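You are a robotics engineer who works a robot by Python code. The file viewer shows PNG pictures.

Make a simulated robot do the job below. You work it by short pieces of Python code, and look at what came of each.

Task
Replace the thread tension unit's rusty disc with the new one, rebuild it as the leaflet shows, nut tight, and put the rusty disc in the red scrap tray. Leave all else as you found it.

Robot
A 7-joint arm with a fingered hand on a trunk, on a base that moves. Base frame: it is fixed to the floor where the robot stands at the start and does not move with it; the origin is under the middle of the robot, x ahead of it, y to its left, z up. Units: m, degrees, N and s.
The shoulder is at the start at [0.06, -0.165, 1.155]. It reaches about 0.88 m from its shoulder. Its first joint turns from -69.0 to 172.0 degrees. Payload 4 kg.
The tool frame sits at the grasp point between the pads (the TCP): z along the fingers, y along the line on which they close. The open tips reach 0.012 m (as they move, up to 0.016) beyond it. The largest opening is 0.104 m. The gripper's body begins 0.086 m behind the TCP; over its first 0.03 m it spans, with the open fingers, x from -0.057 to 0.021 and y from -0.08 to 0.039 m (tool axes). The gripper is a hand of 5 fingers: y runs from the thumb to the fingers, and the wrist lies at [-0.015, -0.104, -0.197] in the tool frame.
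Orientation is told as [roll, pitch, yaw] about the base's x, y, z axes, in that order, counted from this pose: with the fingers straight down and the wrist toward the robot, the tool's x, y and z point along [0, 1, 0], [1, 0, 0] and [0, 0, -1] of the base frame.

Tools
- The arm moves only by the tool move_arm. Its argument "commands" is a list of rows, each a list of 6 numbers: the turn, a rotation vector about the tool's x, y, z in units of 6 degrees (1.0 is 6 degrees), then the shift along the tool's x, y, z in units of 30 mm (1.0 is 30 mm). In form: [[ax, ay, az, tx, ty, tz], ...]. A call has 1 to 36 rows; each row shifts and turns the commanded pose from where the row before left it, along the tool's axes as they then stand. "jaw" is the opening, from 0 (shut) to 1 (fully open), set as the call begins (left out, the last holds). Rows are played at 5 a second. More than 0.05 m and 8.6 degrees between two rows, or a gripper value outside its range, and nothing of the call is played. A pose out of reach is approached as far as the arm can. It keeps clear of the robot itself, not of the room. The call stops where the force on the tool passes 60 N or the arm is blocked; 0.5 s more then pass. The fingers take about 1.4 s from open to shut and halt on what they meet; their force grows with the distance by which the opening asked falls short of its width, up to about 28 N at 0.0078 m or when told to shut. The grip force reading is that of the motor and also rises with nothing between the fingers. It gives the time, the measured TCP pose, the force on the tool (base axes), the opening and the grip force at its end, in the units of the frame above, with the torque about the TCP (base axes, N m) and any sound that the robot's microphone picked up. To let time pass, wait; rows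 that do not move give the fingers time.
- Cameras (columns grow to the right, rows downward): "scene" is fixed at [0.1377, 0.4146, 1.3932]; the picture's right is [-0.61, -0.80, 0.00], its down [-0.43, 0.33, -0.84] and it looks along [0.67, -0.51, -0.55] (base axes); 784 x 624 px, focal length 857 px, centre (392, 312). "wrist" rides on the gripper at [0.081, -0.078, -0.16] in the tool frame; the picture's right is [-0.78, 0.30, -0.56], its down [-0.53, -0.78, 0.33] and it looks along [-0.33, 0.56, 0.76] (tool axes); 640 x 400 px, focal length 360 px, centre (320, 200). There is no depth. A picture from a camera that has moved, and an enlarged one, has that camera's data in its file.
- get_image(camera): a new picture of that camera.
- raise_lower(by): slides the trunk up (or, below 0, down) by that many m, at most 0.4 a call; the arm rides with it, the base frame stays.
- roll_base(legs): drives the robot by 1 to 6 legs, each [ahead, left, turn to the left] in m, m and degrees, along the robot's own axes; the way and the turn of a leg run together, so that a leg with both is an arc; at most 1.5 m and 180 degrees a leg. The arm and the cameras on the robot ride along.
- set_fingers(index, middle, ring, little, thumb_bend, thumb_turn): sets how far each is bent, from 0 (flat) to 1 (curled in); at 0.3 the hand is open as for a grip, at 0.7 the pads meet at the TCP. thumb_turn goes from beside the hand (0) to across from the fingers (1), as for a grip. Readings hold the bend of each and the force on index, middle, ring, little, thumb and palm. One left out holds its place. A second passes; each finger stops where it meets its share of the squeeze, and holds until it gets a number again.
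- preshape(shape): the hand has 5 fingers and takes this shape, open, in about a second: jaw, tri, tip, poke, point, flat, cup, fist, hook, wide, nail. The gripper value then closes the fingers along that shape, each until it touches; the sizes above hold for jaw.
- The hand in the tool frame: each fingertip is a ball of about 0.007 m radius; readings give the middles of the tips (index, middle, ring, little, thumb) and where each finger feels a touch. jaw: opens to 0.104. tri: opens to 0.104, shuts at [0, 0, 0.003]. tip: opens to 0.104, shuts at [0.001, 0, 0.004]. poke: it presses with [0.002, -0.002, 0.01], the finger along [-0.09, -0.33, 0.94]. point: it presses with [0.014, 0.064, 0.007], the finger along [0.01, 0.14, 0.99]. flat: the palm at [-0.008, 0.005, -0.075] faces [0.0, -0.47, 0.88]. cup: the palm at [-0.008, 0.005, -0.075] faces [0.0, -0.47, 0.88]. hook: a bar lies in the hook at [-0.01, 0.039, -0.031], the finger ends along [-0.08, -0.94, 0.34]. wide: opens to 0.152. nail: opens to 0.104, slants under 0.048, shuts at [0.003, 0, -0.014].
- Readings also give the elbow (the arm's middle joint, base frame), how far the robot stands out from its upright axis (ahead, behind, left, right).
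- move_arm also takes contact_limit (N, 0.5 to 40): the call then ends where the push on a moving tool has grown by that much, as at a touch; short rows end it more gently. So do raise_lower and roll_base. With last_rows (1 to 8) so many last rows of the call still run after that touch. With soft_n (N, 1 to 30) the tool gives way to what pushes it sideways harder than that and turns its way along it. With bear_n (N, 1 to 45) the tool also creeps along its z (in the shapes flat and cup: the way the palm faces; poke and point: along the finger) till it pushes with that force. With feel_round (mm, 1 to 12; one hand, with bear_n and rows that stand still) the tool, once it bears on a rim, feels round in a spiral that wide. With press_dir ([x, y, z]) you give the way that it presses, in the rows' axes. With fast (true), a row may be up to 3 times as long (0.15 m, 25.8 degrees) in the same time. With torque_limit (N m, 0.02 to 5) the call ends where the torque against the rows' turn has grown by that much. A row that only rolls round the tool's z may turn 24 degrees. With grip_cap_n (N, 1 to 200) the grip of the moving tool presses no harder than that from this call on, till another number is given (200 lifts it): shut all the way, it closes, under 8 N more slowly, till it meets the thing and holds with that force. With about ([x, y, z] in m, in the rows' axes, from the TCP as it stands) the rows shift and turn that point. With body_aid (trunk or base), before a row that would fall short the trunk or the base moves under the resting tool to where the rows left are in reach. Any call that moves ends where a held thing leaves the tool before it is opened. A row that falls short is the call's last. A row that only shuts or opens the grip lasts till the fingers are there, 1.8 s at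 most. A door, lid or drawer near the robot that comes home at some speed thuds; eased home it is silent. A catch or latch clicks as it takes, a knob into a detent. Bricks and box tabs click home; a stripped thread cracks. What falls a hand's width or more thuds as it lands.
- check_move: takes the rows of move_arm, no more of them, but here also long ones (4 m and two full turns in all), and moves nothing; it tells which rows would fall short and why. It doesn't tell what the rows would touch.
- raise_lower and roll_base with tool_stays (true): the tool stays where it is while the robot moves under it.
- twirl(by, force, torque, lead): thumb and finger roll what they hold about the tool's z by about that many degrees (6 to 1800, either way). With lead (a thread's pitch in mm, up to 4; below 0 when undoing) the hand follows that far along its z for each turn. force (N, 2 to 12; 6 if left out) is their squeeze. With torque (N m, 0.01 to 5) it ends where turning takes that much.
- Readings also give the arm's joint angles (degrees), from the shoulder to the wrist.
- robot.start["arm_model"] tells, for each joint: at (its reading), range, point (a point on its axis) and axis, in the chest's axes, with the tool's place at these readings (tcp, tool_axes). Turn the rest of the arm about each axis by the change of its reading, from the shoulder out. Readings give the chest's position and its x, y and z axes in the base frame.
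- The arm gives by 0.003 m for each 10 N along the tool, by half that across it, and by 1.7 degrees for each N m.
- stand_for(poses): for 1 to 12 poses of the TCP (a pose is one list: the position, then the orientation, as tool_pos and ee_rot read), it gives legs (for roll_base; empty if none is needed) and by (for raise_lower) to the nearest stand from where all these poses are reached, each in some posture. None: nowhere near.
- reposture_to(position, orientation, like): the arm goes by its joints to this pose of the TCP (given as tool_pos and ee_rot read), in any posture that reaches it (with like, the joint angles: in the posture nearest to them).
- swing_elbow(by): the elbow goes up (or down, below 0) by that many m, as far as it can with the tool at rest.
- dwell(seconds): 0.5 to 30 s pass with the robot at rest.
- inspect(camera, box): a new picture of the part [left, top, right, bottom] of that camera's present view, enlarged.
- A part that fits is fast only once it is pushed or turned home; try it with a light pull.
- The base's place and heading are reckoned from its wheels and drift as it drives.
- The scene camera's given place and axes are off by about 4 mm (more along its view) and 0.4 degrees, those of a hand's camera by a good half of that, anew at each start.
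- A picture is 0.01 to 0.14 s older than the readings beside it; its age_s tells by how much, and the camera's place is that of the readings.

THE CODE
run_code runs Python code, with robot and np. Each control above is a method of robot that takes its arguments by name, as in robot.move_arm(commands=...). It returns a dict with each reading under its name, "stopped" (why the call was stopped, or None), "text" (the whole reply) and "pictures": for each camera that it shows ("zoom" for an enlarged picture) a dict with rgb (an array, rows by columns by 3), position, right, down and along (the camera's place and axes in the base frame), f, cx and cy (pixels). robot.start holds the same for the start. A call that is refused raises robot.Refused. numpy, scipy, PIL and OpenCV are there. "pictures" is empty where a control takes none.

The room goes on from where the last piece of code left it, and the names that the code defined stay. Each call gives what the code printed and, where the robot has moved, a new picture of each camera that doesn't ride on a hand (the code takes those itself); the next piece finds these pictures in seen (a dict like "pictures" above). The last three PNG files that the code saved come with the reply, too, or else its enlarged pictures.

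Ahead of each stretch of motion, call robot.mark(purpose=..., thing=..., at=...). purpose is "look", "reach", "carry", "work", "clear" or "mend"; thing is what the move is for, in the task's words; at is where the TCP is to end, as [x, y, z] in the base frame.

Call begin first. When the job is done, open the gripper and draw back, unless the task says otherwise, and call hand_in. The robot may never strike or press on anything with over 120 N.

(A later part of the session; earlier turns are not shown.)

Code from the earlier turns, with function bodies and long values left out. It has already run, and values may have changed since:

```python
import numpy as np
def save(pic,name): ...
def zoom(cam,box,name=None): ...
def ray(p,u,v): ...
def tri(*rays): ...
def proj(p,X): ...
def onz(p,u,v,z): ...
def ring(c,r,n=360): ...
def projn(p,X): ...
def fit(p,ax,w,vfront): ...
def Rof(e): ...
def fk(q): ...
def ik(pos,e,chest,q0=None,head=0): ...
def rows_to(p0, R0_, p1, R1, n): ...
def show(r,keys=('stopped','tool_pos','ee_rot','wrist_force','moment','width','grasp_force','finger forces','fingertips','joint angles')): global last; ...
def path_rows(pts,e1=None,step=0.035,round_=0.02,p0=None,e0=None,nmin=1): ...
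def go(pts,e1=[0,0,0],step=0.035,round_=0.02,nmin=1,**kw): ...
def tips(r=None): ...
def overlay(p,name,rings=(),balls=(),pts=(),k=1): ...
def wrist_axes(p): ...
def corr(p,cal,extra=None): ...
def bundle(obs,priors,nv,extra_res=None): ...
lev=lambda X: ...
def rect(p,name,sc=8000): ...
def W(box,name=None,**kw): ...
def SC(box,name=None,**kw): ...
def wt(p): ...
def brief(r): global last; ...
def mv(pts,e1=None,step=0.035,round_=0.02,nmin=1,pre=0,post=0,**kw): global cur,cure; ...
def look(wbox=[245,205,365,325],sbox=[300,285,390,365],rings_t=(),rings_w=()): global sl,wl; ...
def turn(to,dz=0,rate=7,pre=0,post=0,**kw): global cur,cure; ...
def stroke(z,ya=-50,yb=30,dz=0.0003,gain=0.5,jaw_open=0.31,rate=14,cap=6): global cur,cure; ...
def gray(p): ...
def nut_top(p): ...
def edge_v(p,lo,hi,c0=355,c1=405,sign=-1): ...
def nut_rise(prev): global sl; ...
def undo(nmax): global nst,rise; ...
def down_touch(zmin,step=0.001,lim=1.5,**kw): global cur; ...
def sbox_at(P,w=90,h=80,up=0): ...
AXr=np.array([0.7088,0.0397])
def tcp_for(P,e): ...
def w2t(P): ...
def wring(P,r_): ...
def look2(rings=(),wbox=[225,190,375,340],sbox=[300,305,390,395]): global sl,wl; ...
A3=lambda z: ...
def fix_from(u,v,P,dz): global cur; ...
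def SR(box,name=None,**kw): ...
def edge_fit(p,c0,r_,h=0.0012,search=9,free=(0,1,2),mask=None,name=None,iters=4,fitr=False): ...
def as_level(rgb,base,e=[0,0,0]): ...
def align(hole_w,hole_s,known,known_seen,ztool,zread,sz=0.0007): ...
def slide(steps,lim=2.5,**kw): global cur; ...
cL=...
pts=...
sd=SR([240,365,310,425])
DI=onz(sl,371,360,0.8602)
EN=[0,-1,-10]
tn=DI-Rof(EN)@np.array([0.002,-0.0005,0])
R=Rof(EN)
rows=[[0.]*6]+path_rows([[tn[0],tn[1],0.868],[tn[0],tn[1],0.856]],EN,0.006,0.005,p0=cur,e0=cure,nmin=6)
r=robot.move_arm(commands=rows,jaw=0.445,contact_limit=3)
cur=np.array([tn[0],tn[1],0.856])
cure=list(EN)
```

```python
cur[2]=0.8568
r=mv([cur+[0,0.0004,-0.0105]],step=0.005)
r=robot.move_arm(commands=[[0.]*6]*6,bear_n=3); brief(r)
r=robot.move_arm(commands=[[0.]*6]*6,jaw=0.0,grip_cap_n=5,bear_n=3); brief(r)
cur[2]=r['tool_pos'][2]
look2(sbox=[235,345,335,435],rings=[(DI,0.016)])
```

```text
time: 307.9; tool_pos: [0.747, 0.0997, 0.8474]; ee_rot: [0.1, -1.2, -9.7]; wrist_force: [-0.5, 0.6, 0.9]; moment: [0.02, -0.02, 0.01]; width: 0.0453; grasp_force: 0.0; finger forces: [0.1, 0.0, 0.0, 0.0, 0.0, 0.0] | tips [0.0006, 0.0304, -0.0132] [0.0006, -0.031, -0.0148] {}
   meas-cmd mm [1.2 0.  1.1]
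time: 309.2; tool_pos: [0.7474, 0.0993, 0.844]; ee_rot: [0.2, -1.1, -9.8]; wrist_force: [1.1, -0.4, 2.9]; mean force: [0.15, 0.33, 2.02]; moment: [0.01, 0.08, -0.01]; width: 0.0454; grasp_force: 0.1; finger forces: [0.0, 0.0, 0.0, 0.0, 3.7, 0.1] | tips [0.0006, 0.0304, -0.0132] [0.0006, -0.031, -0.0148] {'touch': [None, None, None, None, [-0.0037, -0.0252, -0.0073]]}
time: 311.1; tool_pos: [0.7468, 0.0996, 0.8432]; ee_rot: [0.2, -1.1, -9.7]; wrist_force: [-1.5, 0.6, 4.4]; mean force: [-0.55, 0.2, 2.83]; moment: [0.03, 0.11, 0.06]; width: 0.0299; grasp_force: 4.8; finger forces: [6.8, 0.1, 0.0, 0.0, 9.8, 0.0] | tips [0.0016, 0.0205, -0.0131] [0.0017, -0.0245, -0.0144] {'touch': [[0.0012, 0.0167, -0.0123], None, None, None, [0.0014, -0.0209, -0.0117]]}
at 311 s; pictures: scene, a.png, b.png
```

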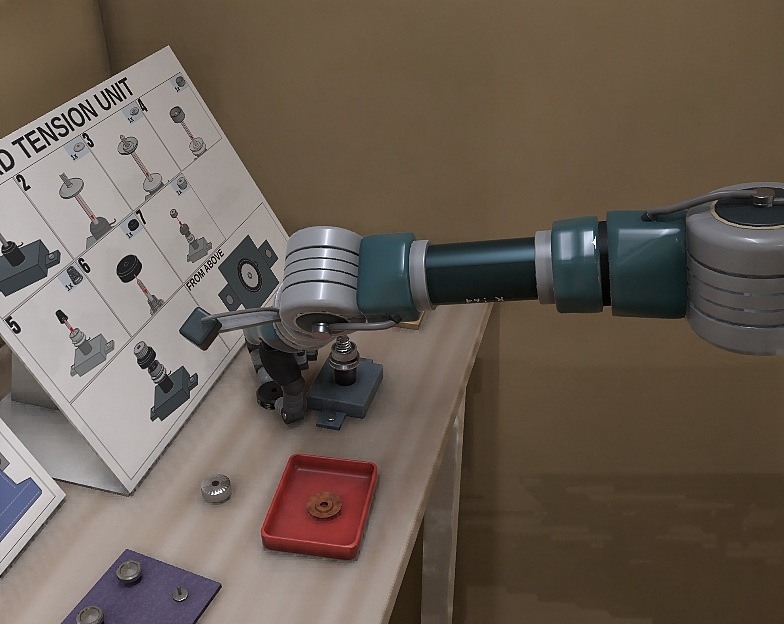

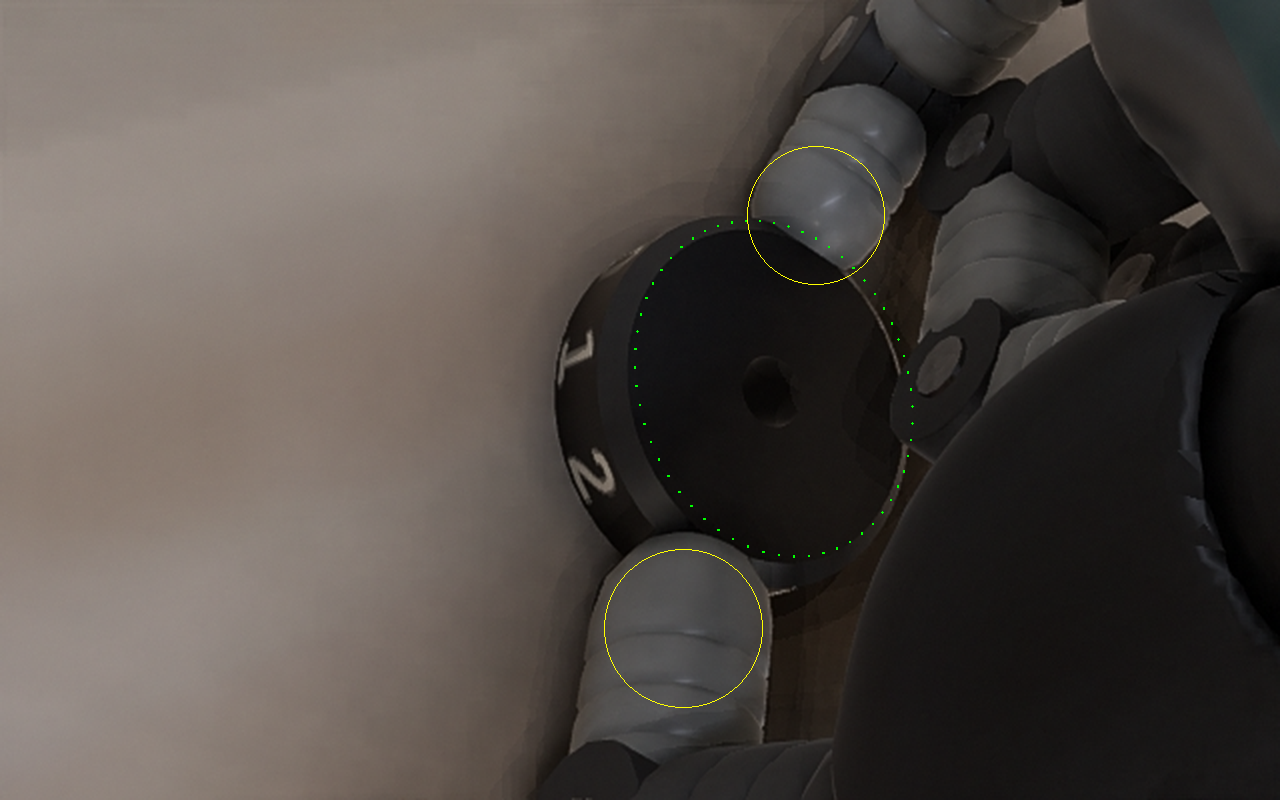

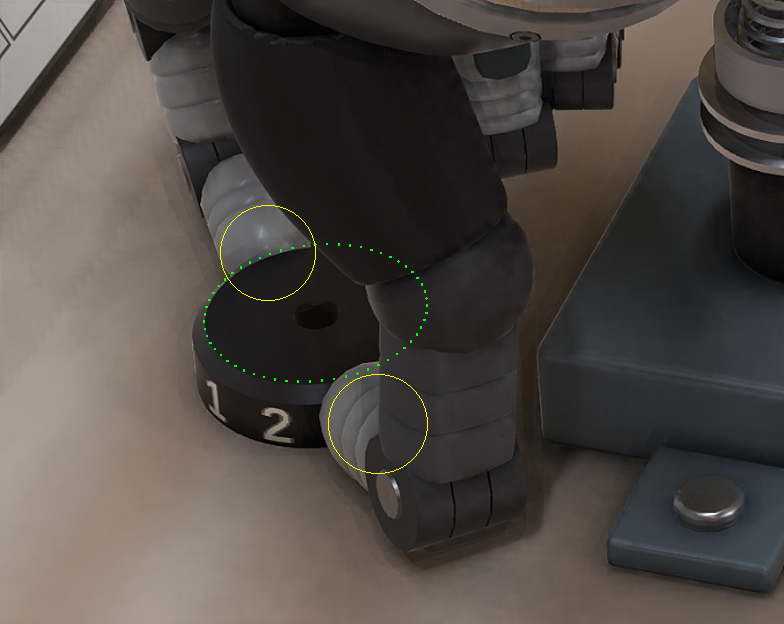

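```python
robot.mark(purpose='carry',thing='dial',at=[0.710,0.038,0.910])
r=mv([cur+[0,0,0.018]],step=0.007)
look2(sbox=[235,335,335,425],rings=[(DI+[0,0,0.018],0.016)])
```

```text
time: 312.4; tool_pos: [0.7467, 0.0998, 0.8593]; ee_rot: [0.1, -1.2, -9.7]; wrist_force: [-0.6, -0.6, -0.9]; moment: [0.01, -0.01, 0.03]; width: 0.0298; grasp_force: 4.6; finger forces: [6.2, 0.0, 0.0, 0.1, 6.2, 0.0] | tips [0.0016, 0.0205, -0.0131] [0.0017, -0.0245, -0.0144] {'touch': [[0.0013, 0.0165, -0.0125], None, None, None, [0.0018, -0.0179, -0.014]]}
   meas-cmd mm [ 0.9  0.1 -1.9]
at 312 s; pictures: scene, a.png, b.png
```

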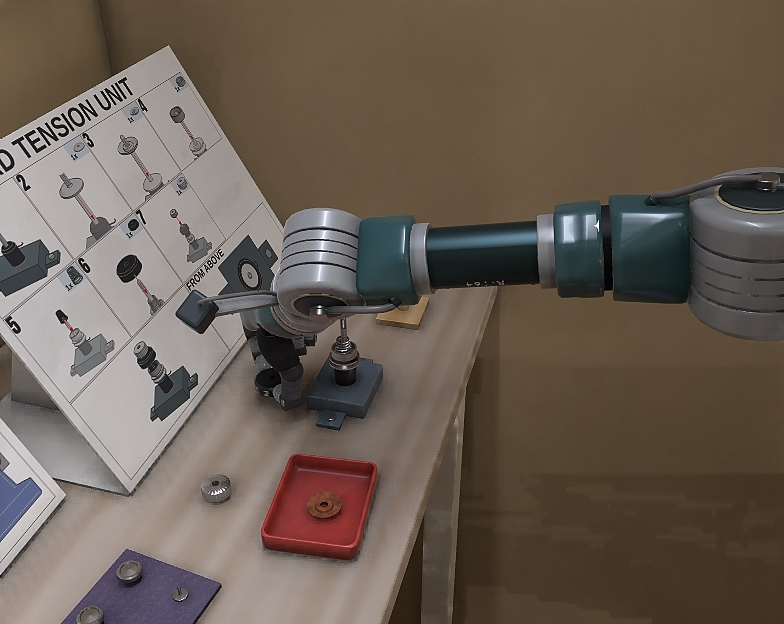

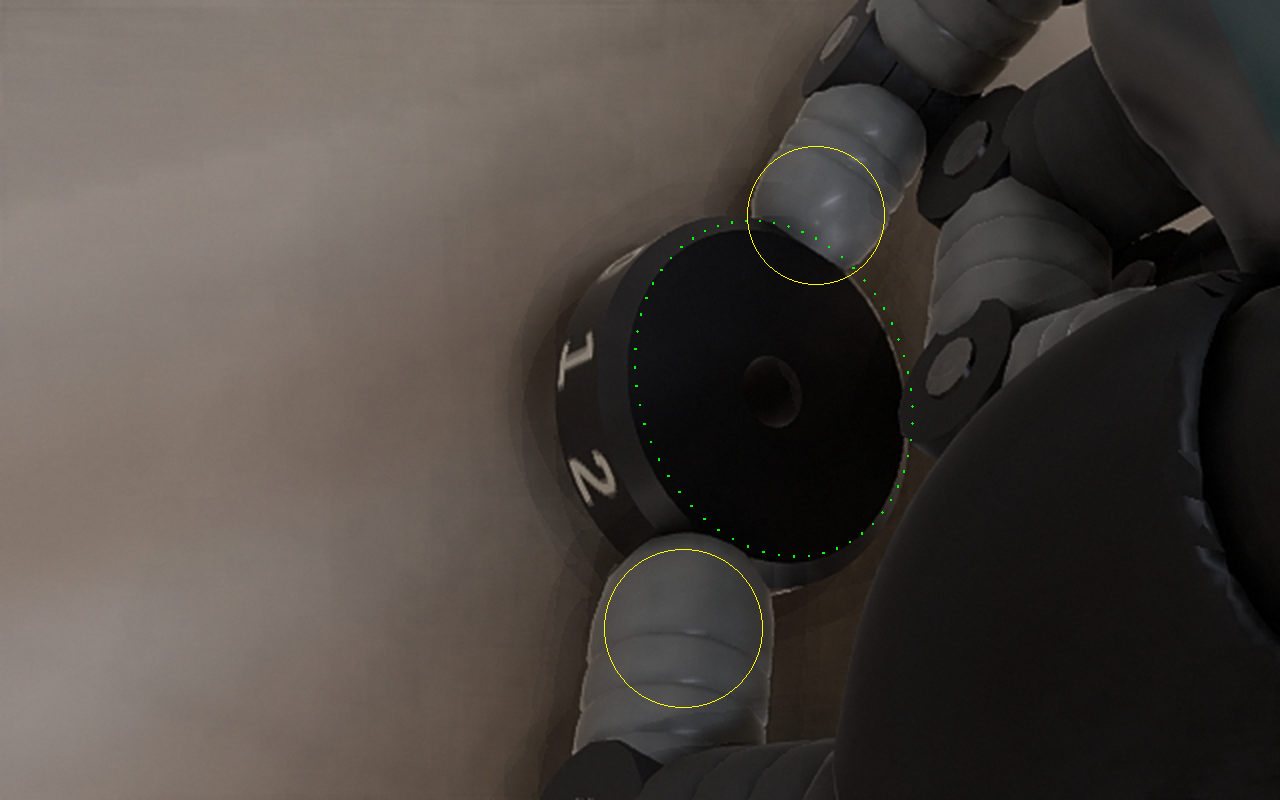

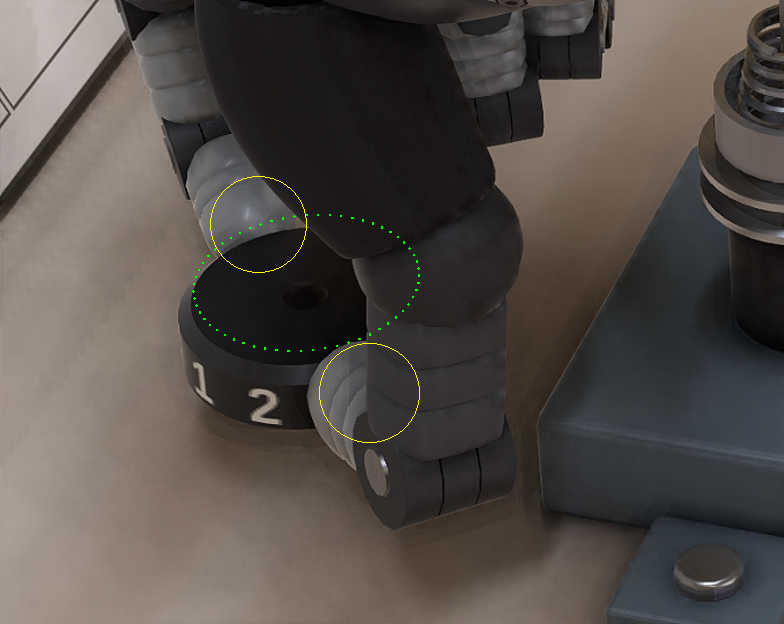

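```python
Hh=onz(wl,772/2,391/2,cur[2]+0.0172); off=Hh-cur; print(off,Rof(cure).T@off)
cur=np.array([0.7466,0.0997,0.8594])
th=np.array([AXr[0]-off[0],AXr[1]-off[1],0.9392])
rows=path_rows([[cur[0],cur[1]+0.002,0.953],[th[0],th[1],0.957],[th[0],th[1],0.947]],EN,0.028,0.018,p0=cur,e0=cure)+path_rows([th],EN,0.004,p0=[th[0],th[1],0.947],e0=EN)+[[0.]*6]
r=robot.move_arm(commands=rows); brief(r); cur=th.copy()
look2(sbox=[310,275,380,345],wbox=[245,185,385,325],rings=[(cur+off,0.016),(A3(0.8966),0.015)])
```

```text
[-0.0013  0.0026  0.0172] [ 0.0023 -0.0014 -0.0172]
time: 316.0; tool_pos: [0.7085, 0.0363, 0.9372]; ee_rot: [0.2, -1.1, -9.7]; wrist_force: [-0.6, -0.1, -0.1]; moment: [0.01, -0.01, 0.01]; width: 0.0298; grasp_force: 5.3; finger forces: [6.0, 0.0, 0.0, 0.0, 5.9, 0.0] | tips [0.0016, 0.0205, -0.0131] [0.0017, -0.0245, -0.0144] {'touch': [[0.0013, 0.018, -0.0115], None, None, None, [0.0017, -0.0175, -0.0137]]}
at 316 s; pictures: scene, a.png, b.png
```

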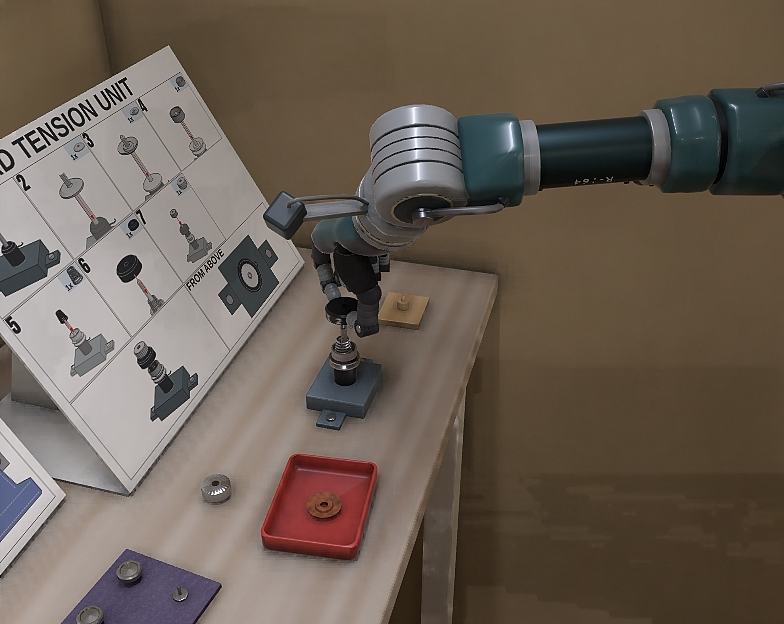

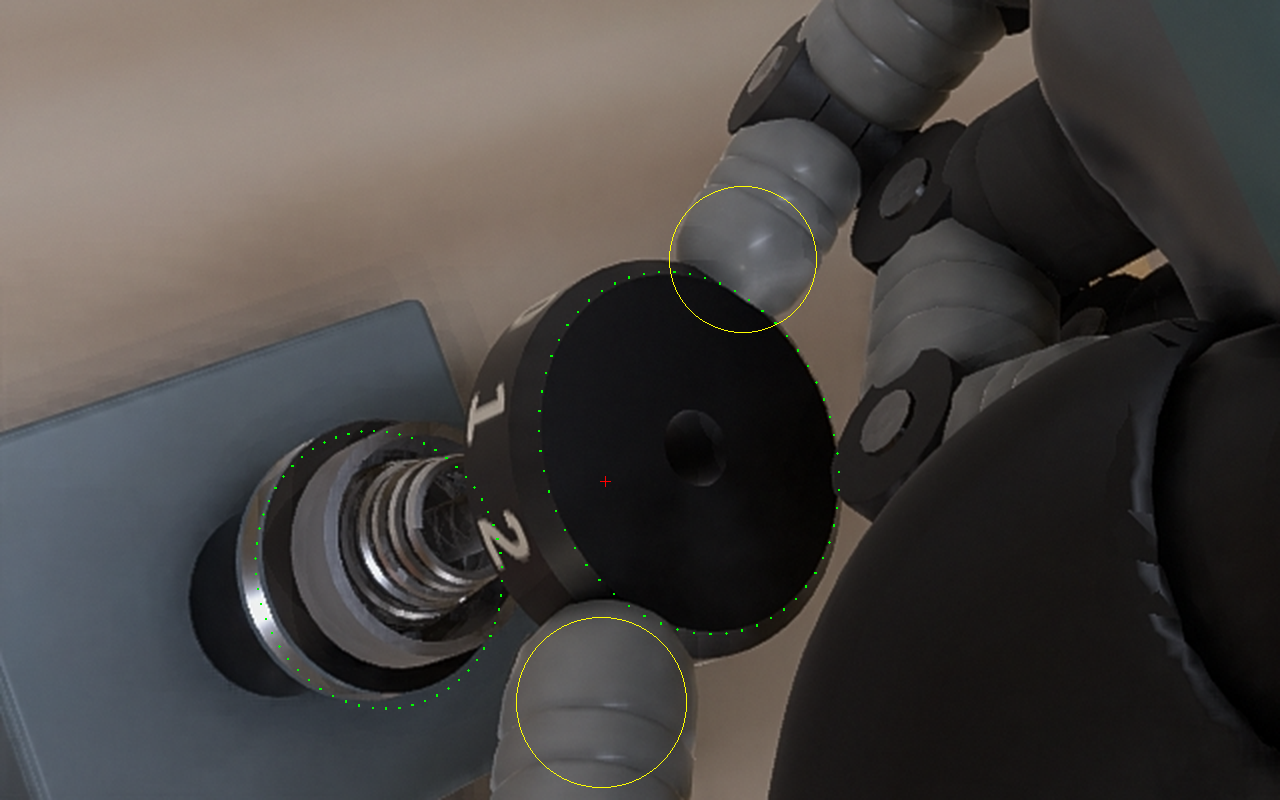

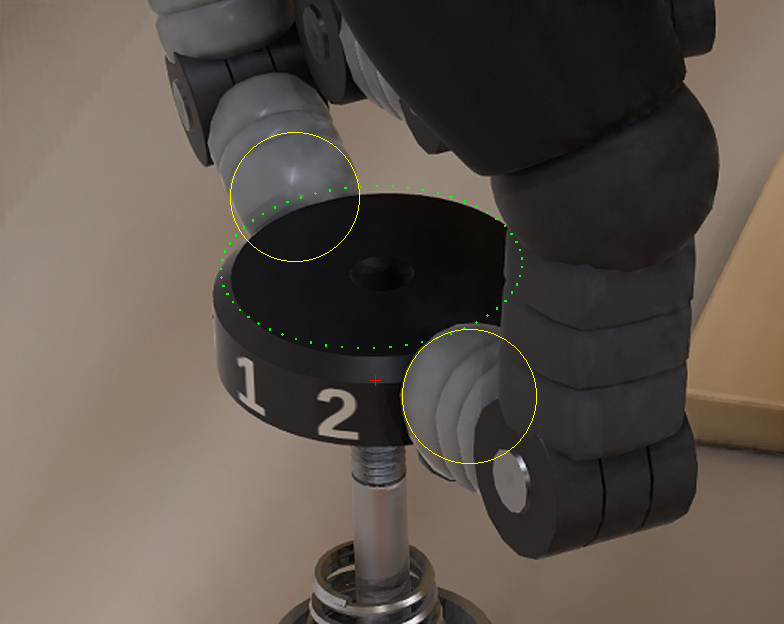

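```python
cw,_,_=edge_fit(wl,np.array(cL)+[0.0008,0.0006,0],0.015,h=0.0,free=(0,1),search=4,name='a.png',mask=lambda E_:(E_[:,0]<200)&((E_[:,1]<225)|(E_[:,1]>342))|((E_[:,0]>200)&(E_[:,0]<235)&(E_[:,1]>325))); print('in wrist',cw)
x=align((695,448),(382,273),cL,cw,-0.0172,0.9378)
```

```text
in wrist [0.7105 0.0392 0.8966]
hand err [-1.  -0.5 -0.9] hole off axis [-1.17 -0.37] +- [0.49 0.39] hole z 0.9558 res [-1.3 -0.4  0.6  0.1 -0.6  0.7 -0.5  0.8]
at 316 s; pictures: a.png
```

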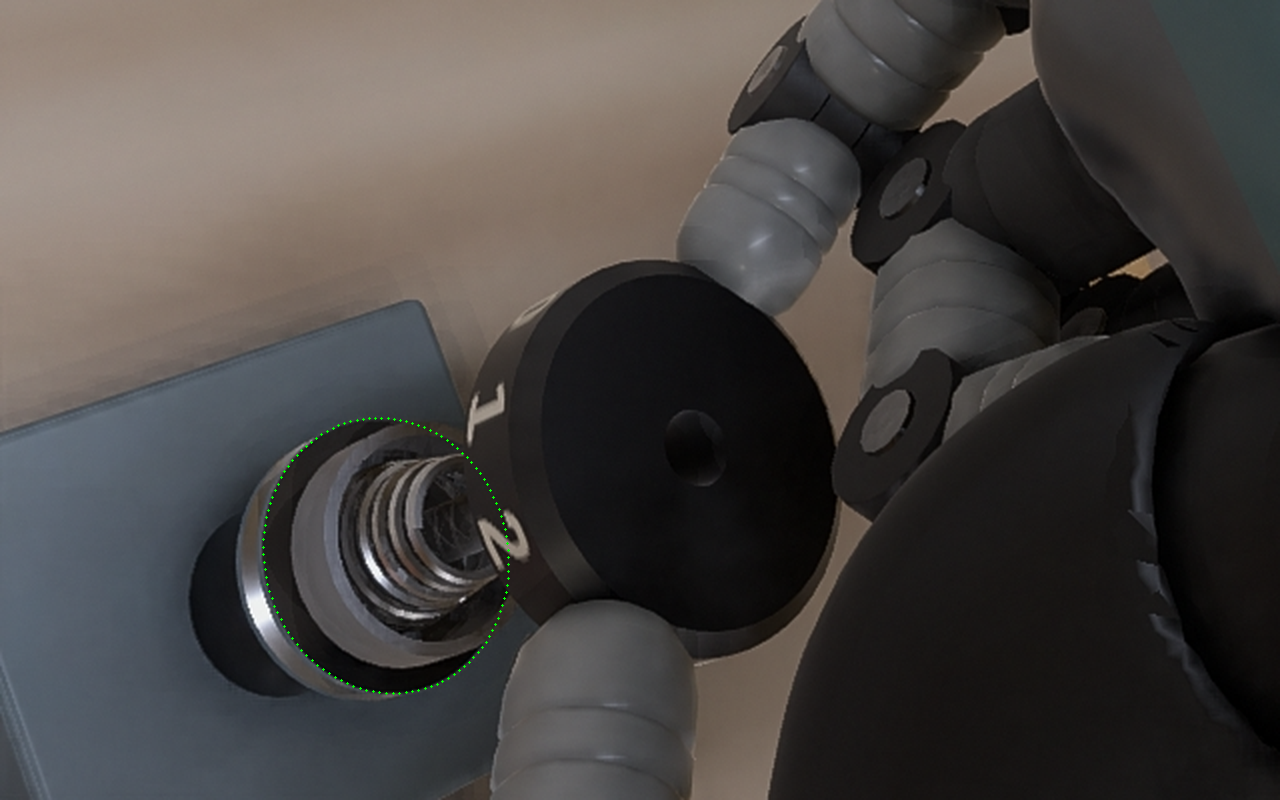

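```python
R=Rof(cure)
steps=[[1.1,0.5,-0.8]]+[[0,0,-s] for s in [1,1,1,1,1,1.5,2,3,4,4,3,2,1.2,1,1,1,1]]
rows=[[0.,0.,0.]+[float(v) for v in R.T@np.array(s)/1000/0.03] for s in steps]
r=robot.move_arm(commands=rows,contact_limit=2.0); brief(r)
cur=np.array([cur[0],cur[1],r['tool_pos'][2]])
look2(sbox=[305,295,385,385],wbox=[245,175,395,325],rings=[(A3(0.9273),0.016)])
```

```text
stopped: stopped in row 9: the force on the tool changed by as much as was asked; the commanded pose now lies on the row's line, as far along as the tool got; time: 318.2; tool_pos: [0.7103, 0.0375, 0.9335]; ee_rot: [0.2, -1.2, -9.7]; wrist_force: [-1.7, 1.5, -0.9]; moment: [0.02, -0.05, 0.03]; width: 0.0295; grasp_force: 4.9; finger forces: [5.4, 0.1, 0.0, 0.0, 6.6, 0.0] | tips [0.0016, 0.0205, -0.0131] [0.0014, -0.024, -0.0153] {'touch': [[0.0011, 0.0171, -0.0136], None, None, None, [0.0012, -0.0184, -0.014]], 'stopped in row 9': "the force on the tool changed by as much as was asked; the commanded pose now lies on the row's line, as far along as the tool got"}
at 318 s; pictures: scene, a.png, b.png
```

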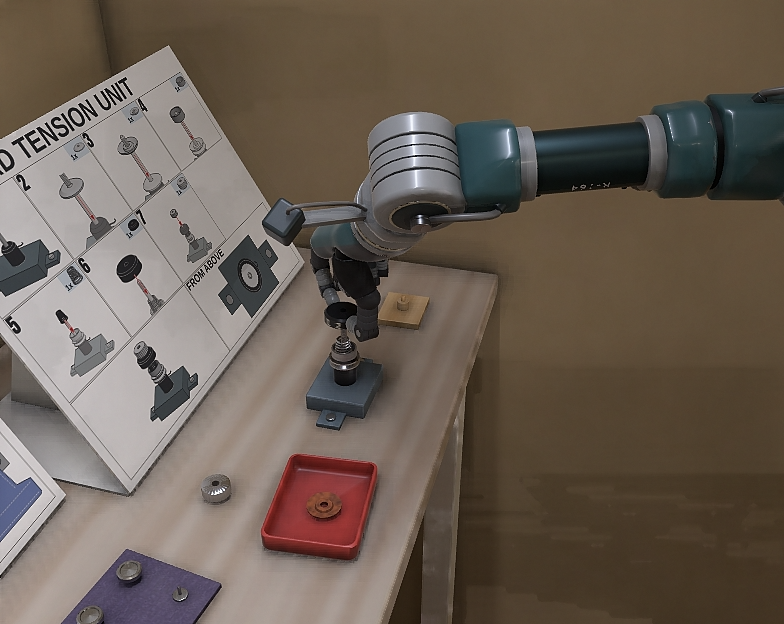

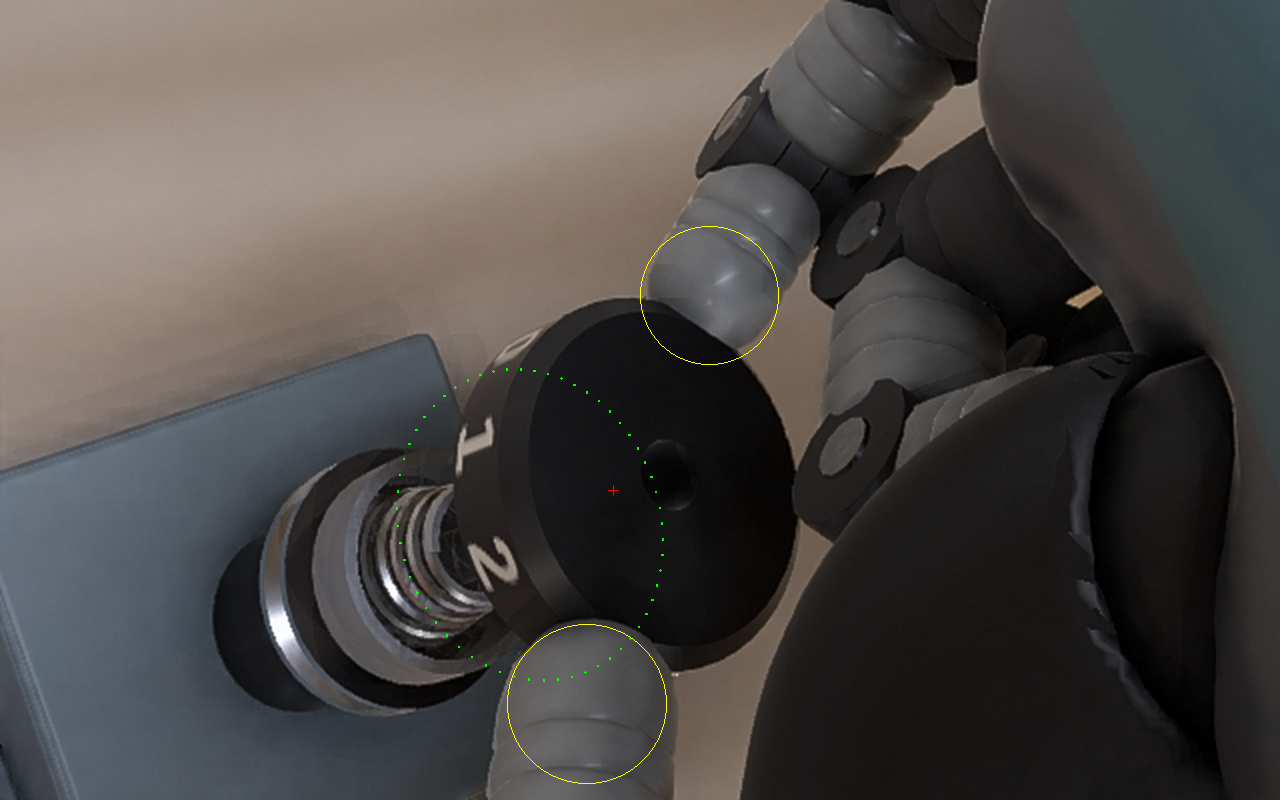

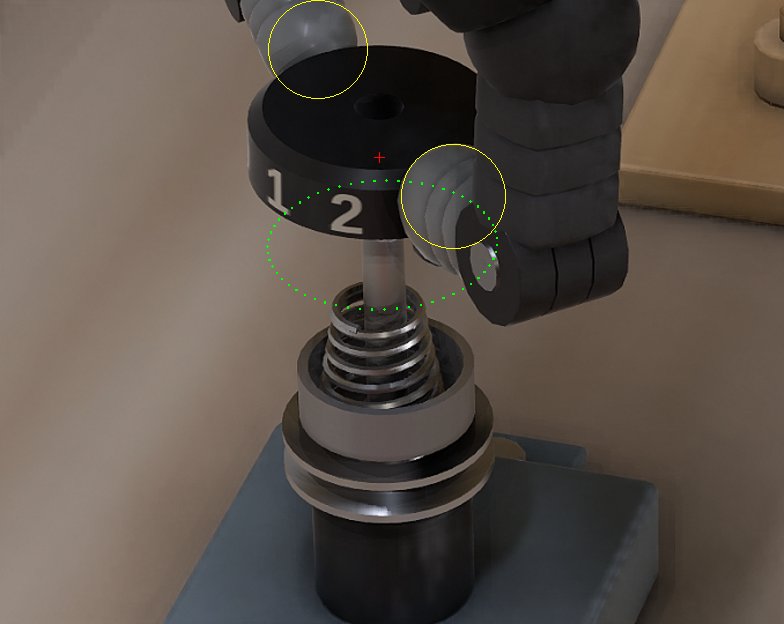

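```python
steps=[[-0.6,0.55,-0.3]]+[[0,0,-s] for s in [0.7,1,1,1.5,2,3,3.5,3.5,2.5,1.5,1,1,1,1]]
rows=[[0.,0.,0.]+[float(v) for v in R.T@np.array(s)/1000/0.03] for s in steps]
r=robot.move_arm(commands=rows,contact_limit=3.0); brief(r)
cur=np.array([cur[0],cur[1],r['tool_pos'][2]])
look2(sbox=[305,295,385,385],wbox=[245,175,395,325],rings=[(A3(0.9273),0.016)])
```

```text
stopped: stopped in row 15: the force on the tool changed by as much as was asked; the commanded pose now lies on the row's line, as far along as the tool got; time: 321.8; tool_pos: [0.7106, 0.0375, 0.912]; ee_rot: [0.2, -1.2, -9.7]; wrist_force: [-0.9, 0.3, 0.5]; moment: [0.01, 0.0, 0.0]; width: 0.0291; grasp_force: 5.1; finger forces: [5.4, 0.1, 0.1, 0.0, 6.8, 0.1] | tips [0.0021, 0.0215, -0.0136] [0.0017, -0.0238, -0.0147] {'touch': [[-0.0001, 0.0157, -0.0128], None, None, None, [0.0026, -0.018, -0.0143]], 'stopped in row 15': "the force on the tool changed by as much as was asked; the commanded pose now lies on the row's line, as far along as the tool got"}
at 322 s; pictures: scene, a.png, b.png
```

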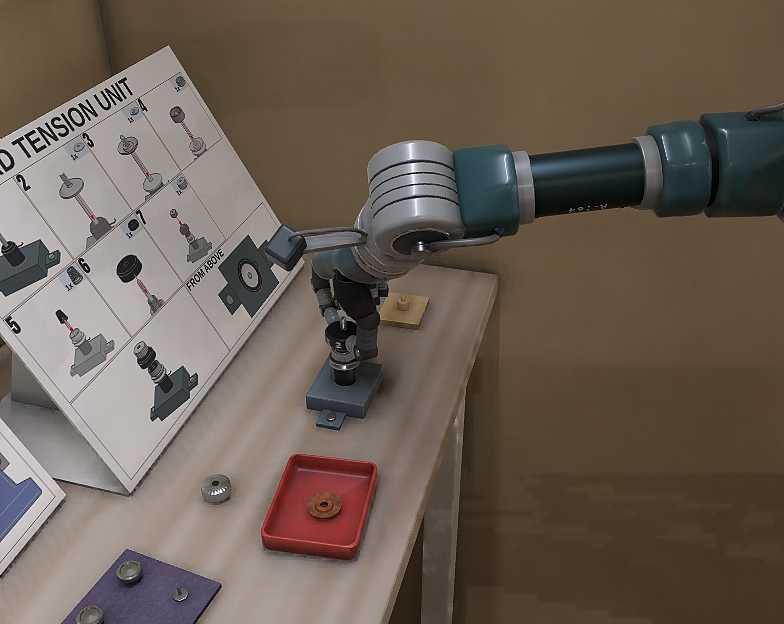

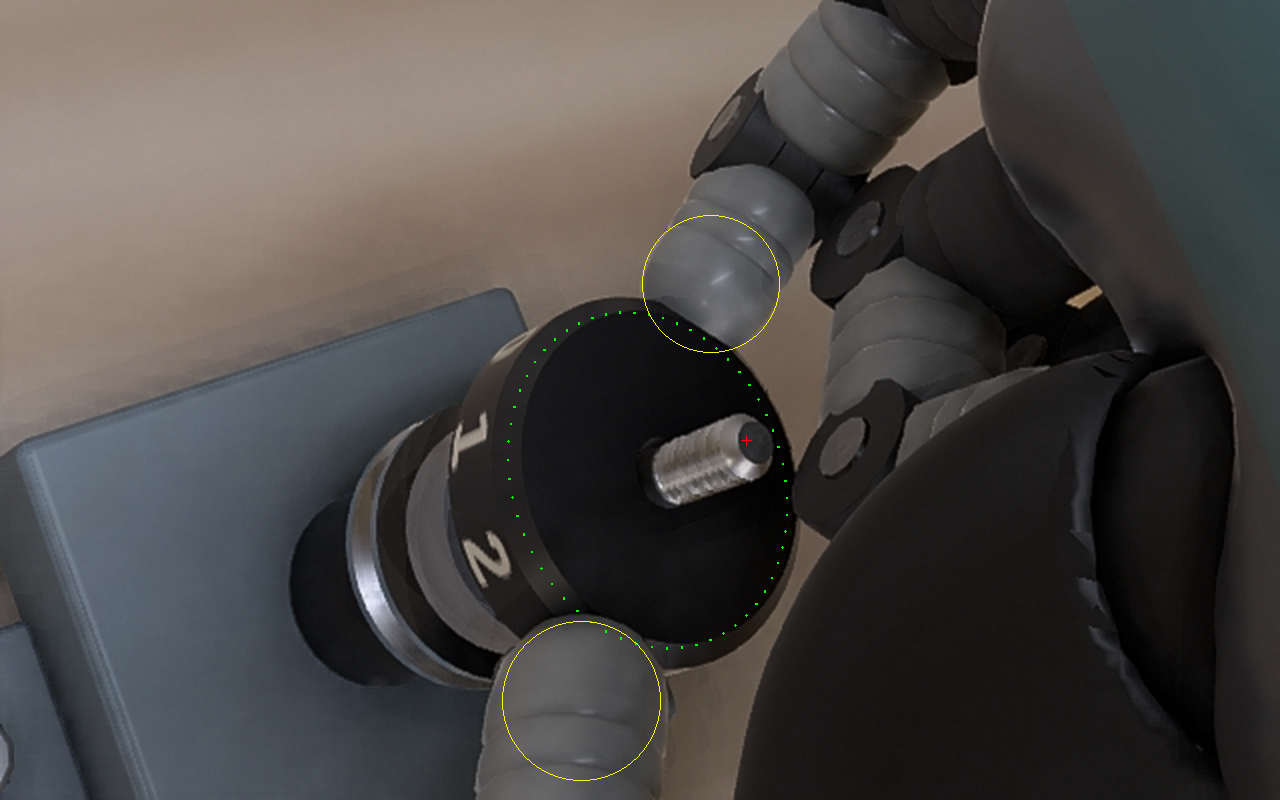

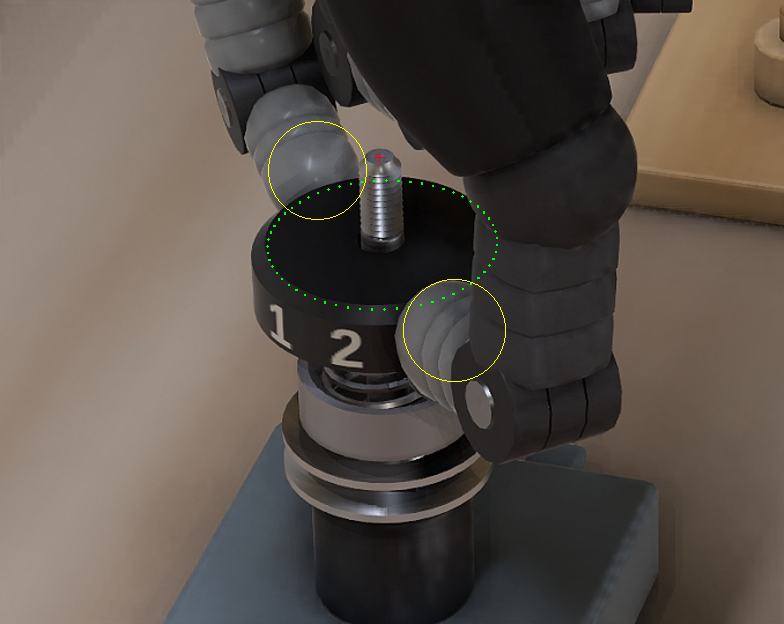

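```python
cur=np.array([0.7103,0.0375,0.9115])
robot.mark(purpose='clear',thing='dial',at=[0.71,0.036,0.962])
r=mv([[0.7100,0.0362,0.914],[0.7100,0.0362,0.962]],pre=3,jaw=0.445,step=0.018,round_=0.002)
sn=SR([186,460,246,515],'c.png')
look2(sbox=[305,300,385,385],wbox=[215,195,365,345],rings=[(A3(0.9273),0.016)])
```

```text
time: 324.6; tool_pos: [0.7098, 0.0368, 0.964]; ee_rot: [0.2, -1.2, -9.7]; wrist_force: [0.3, 0.1, 0.2]; moment: [-0.01, 0.02, 0.01]; width: 0.0453; grasp_force: 0.1; finger forces: [0.0, 0.1, 0.0, 0.1, 0.0, 0.1] | tips [0.0007, 0.031, -0.014] [0.001, -0.0311, -0.0145] {}
   meas-cmd mm [-0.2  0.6  2. ]
at 325 s; pictures: scene, c.png, a.png, b.png
```

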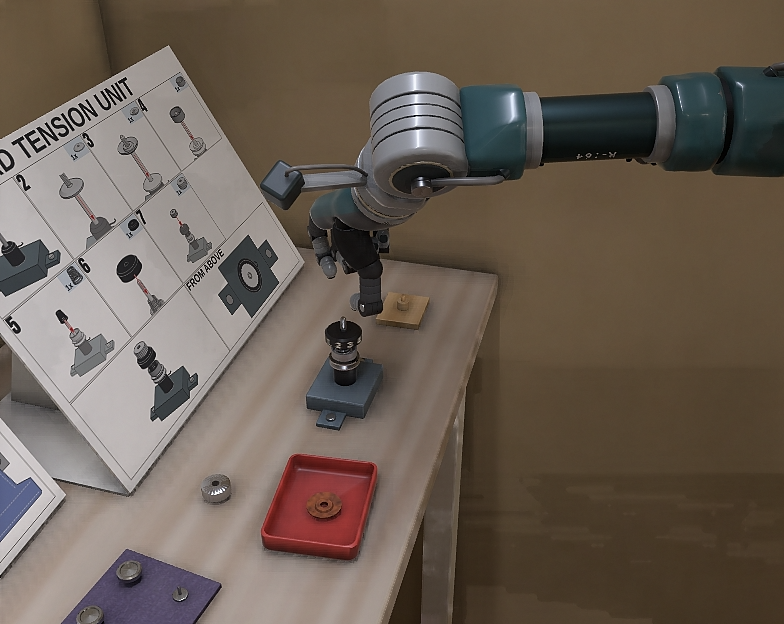

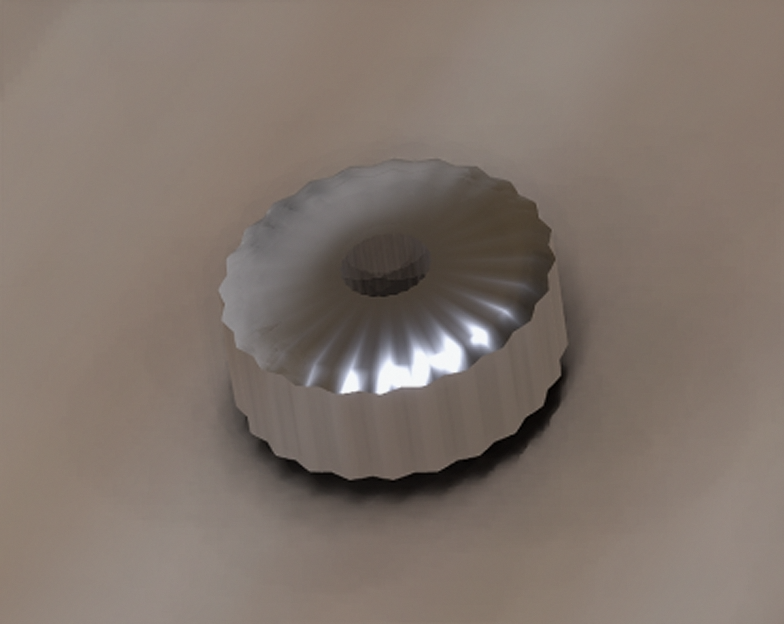

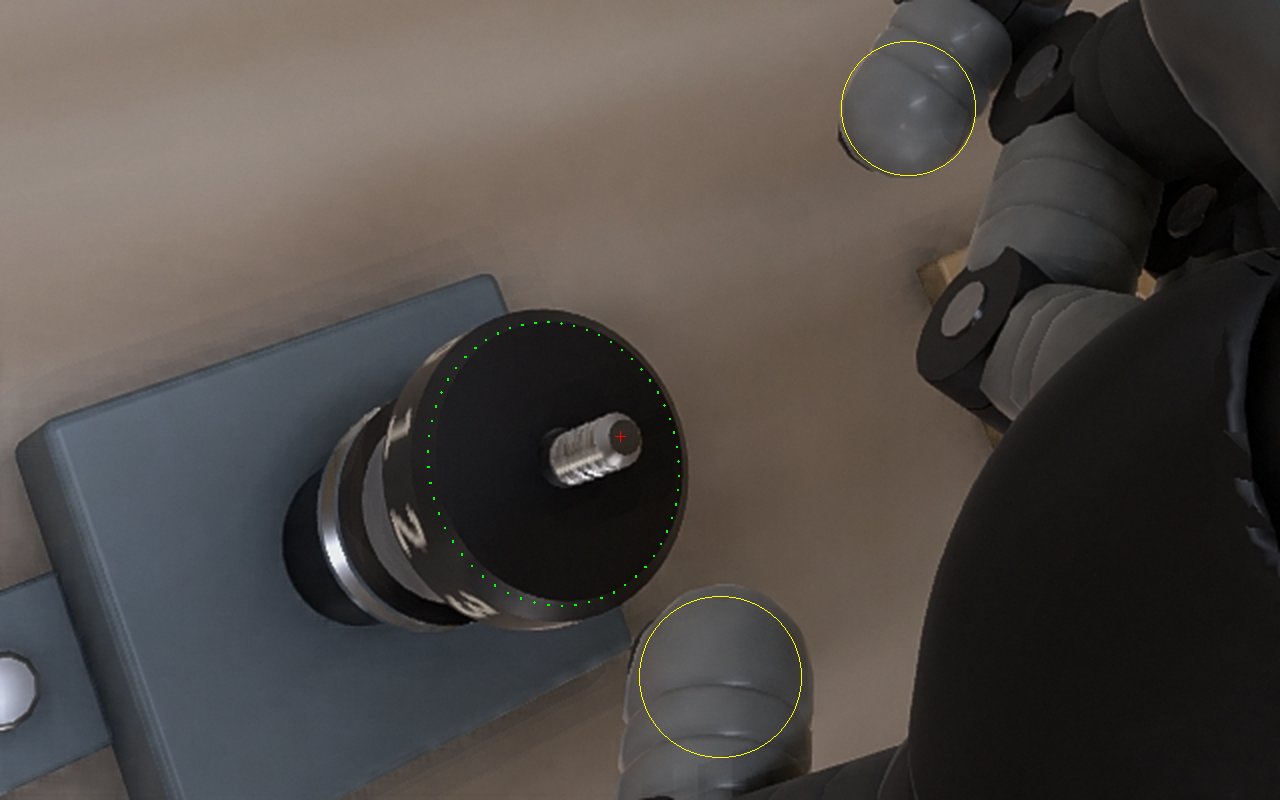

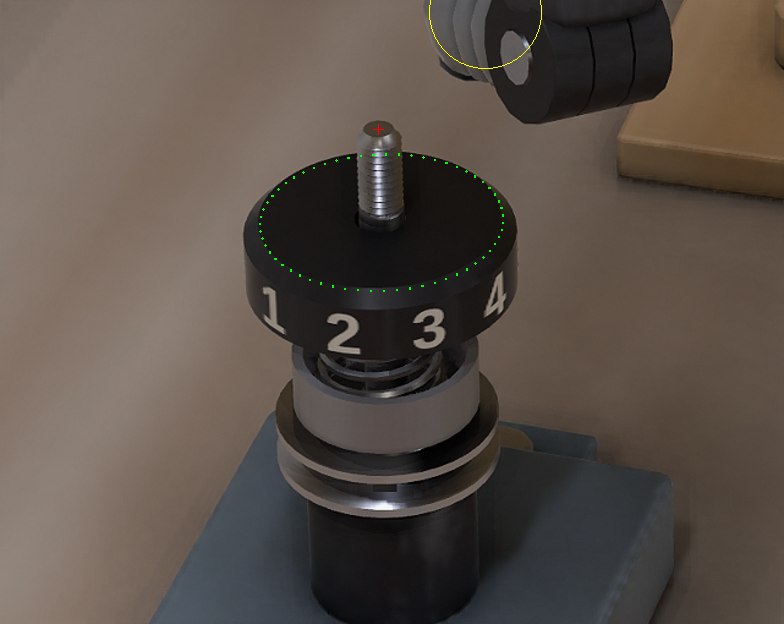

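```python
NU=onz(sn,386,264,0.8643); print(NU)
E0=[0,0,22]; tn=NU+Rof(E0)@np.array([0,0.0004,0])
robot.mark(purpose='reach',thing='nut',at=[float(tn[0]),float(tn[1]),0.8637])
r=robot.preshape(shape='tip'); brief(r)
cur=np.array([0.7099,0.0365,0.963]); cure=[0,-1,-10]
rows=path_rows([[0.70,0.075,0.968],[tn[0],tn[1],0.95],[tn[0],tn[1],0.895]],E0,0.035,0.03,p0=cur,e0=cure)+path_rows([[tn[0],tn[1],0.878]],E0,0.008,p0=[tn[0],tn[1],0.895],e0=E0)
r=robot.move_arm(commands=rows,jaw=0.36); brief(r); cur=np.array([tn[0],tn[1],0.878]); cure=list(E0)
look2(sbox=sbox_at(cur),rings=[(NU,0.0033),(NU-[0,0,0.001],0.0127)])
```

```text
[0.6589 0.2111 0.8643]
time: 325.5; tool_pos: [0.7099, 0.0367, 0.9635]; ee_rot: [0.2, -1.2, -9.7]; wrist_force: [0.2, -0.1, 0.4]; moment: [0.0, 0.02, -0.01]; width: 0.0965; grasp_force: 0.1; finger forces: [0.1, 0.0, 0.1, 0.0, 0.0, 0.0] | tips [-0.0001, 0.0553, 0.0021] [-0.0004, -0.0587, 0.0021] {}
time: 328.7; tool_pos: [0.6597, 0.2129, 0.877]; ee_rot: [-0.1, -0.2, 22.0]; wrist_force: [0.8, 0.0, -0.4]; moment: [0.02, -0.03, 0.01]; width: 0.0346; grasp_force: 0.0; finger forces: [0.1, 0.1, 0.1, 0.0, 0.0, 0.0] | tips [0.0004, 0.0253, 0.004] [0.0005, -0.0255, 0.0025] {}
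at 329 s; pictures: scene, a.png, b.png
```

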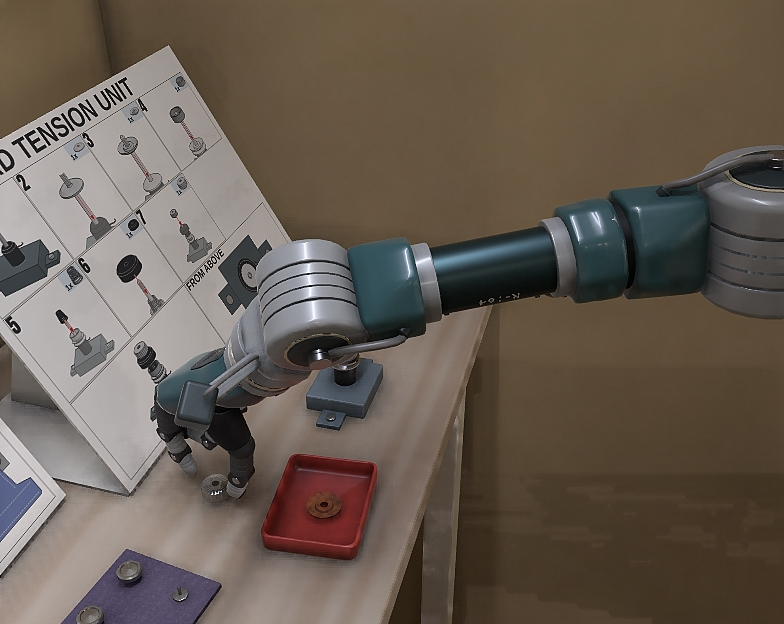

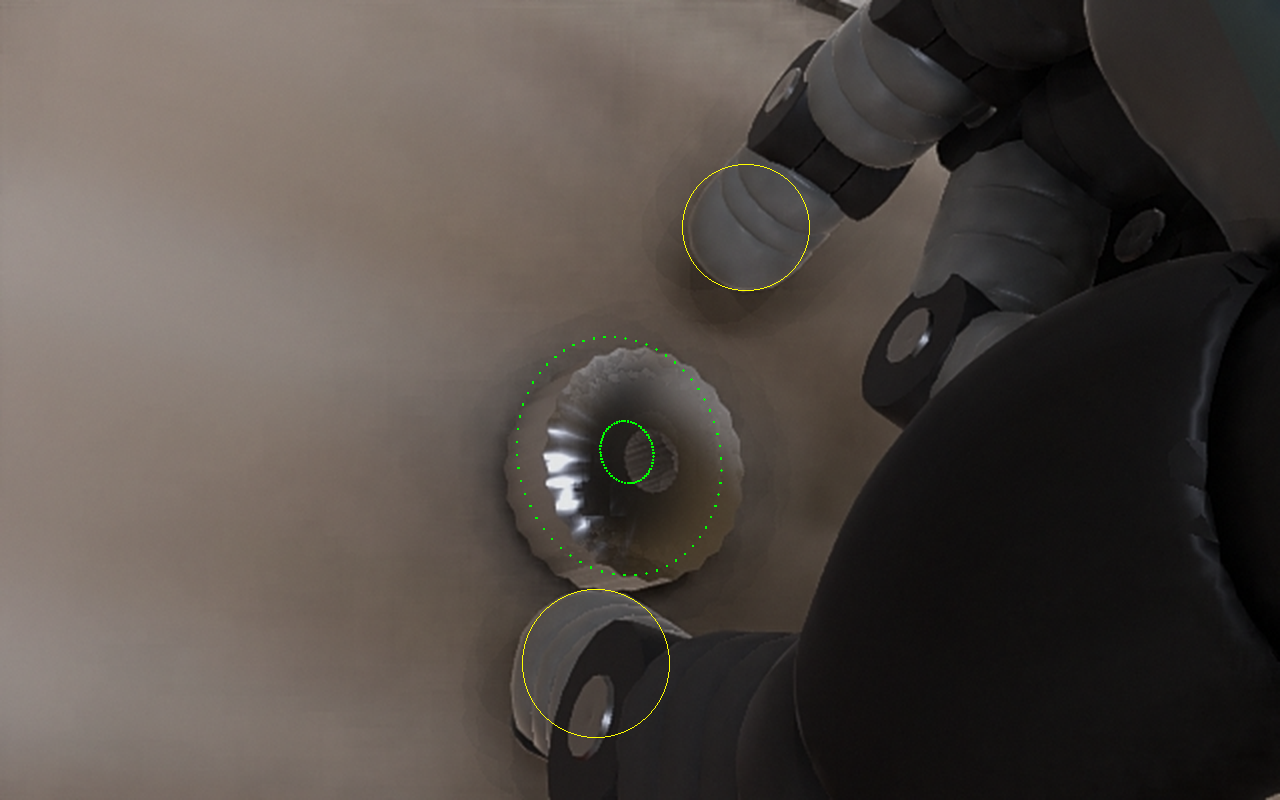

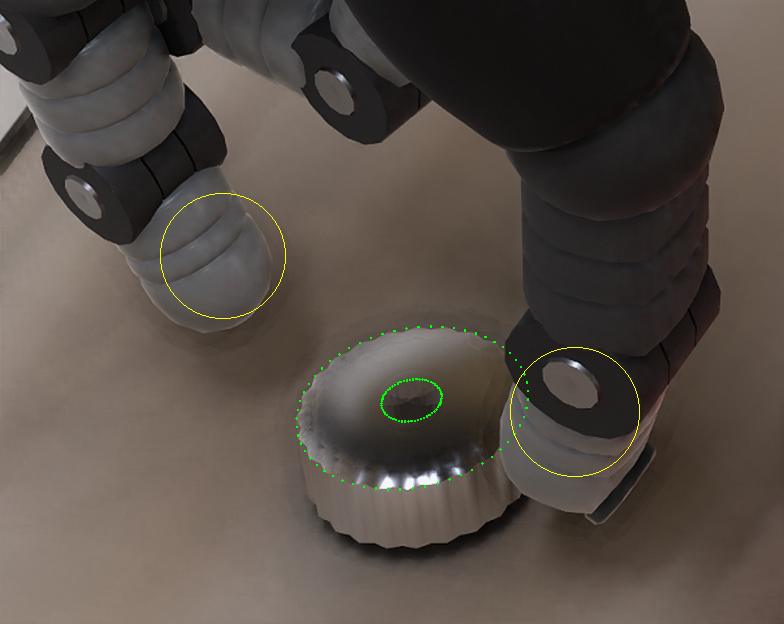

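```python
fix_from(651,461,NU,-0.0012)
r=mv([[tn[0],tn[1],0.872],[tn[0],tn[1],0.8637]],E0,step=0.005,round_=0.003,post=1)
look2(sbox=sbox_at(cur),rings=[(NU,0.0033),(NU-[0,0,0.001],0.0127)])
```

```text
hand error mm [-0.9  2.3 -1.2]
time: 330.6; tool_pos: [0.6608, 0.2092, 0.864]; ee_rot: [-0.1, -0.2, 22.0]; wrist_force: [-0.1, -0.8, -0.6]; moment: [0.02, 0.02, -0.02]; width: 0.0346; grasp_force: 0.0; finger forces: [0.1, 0.0, 0.1, 0.0, 0.0, 0.0] | tips [0.0004, 0.0253, 0.004] [0.0005, -0.0255, 0.0025] {}
   meas-cmd mm [ 1.5 -2.   0.3]
at 331 s; pictures: scene, a.png, b.png
```

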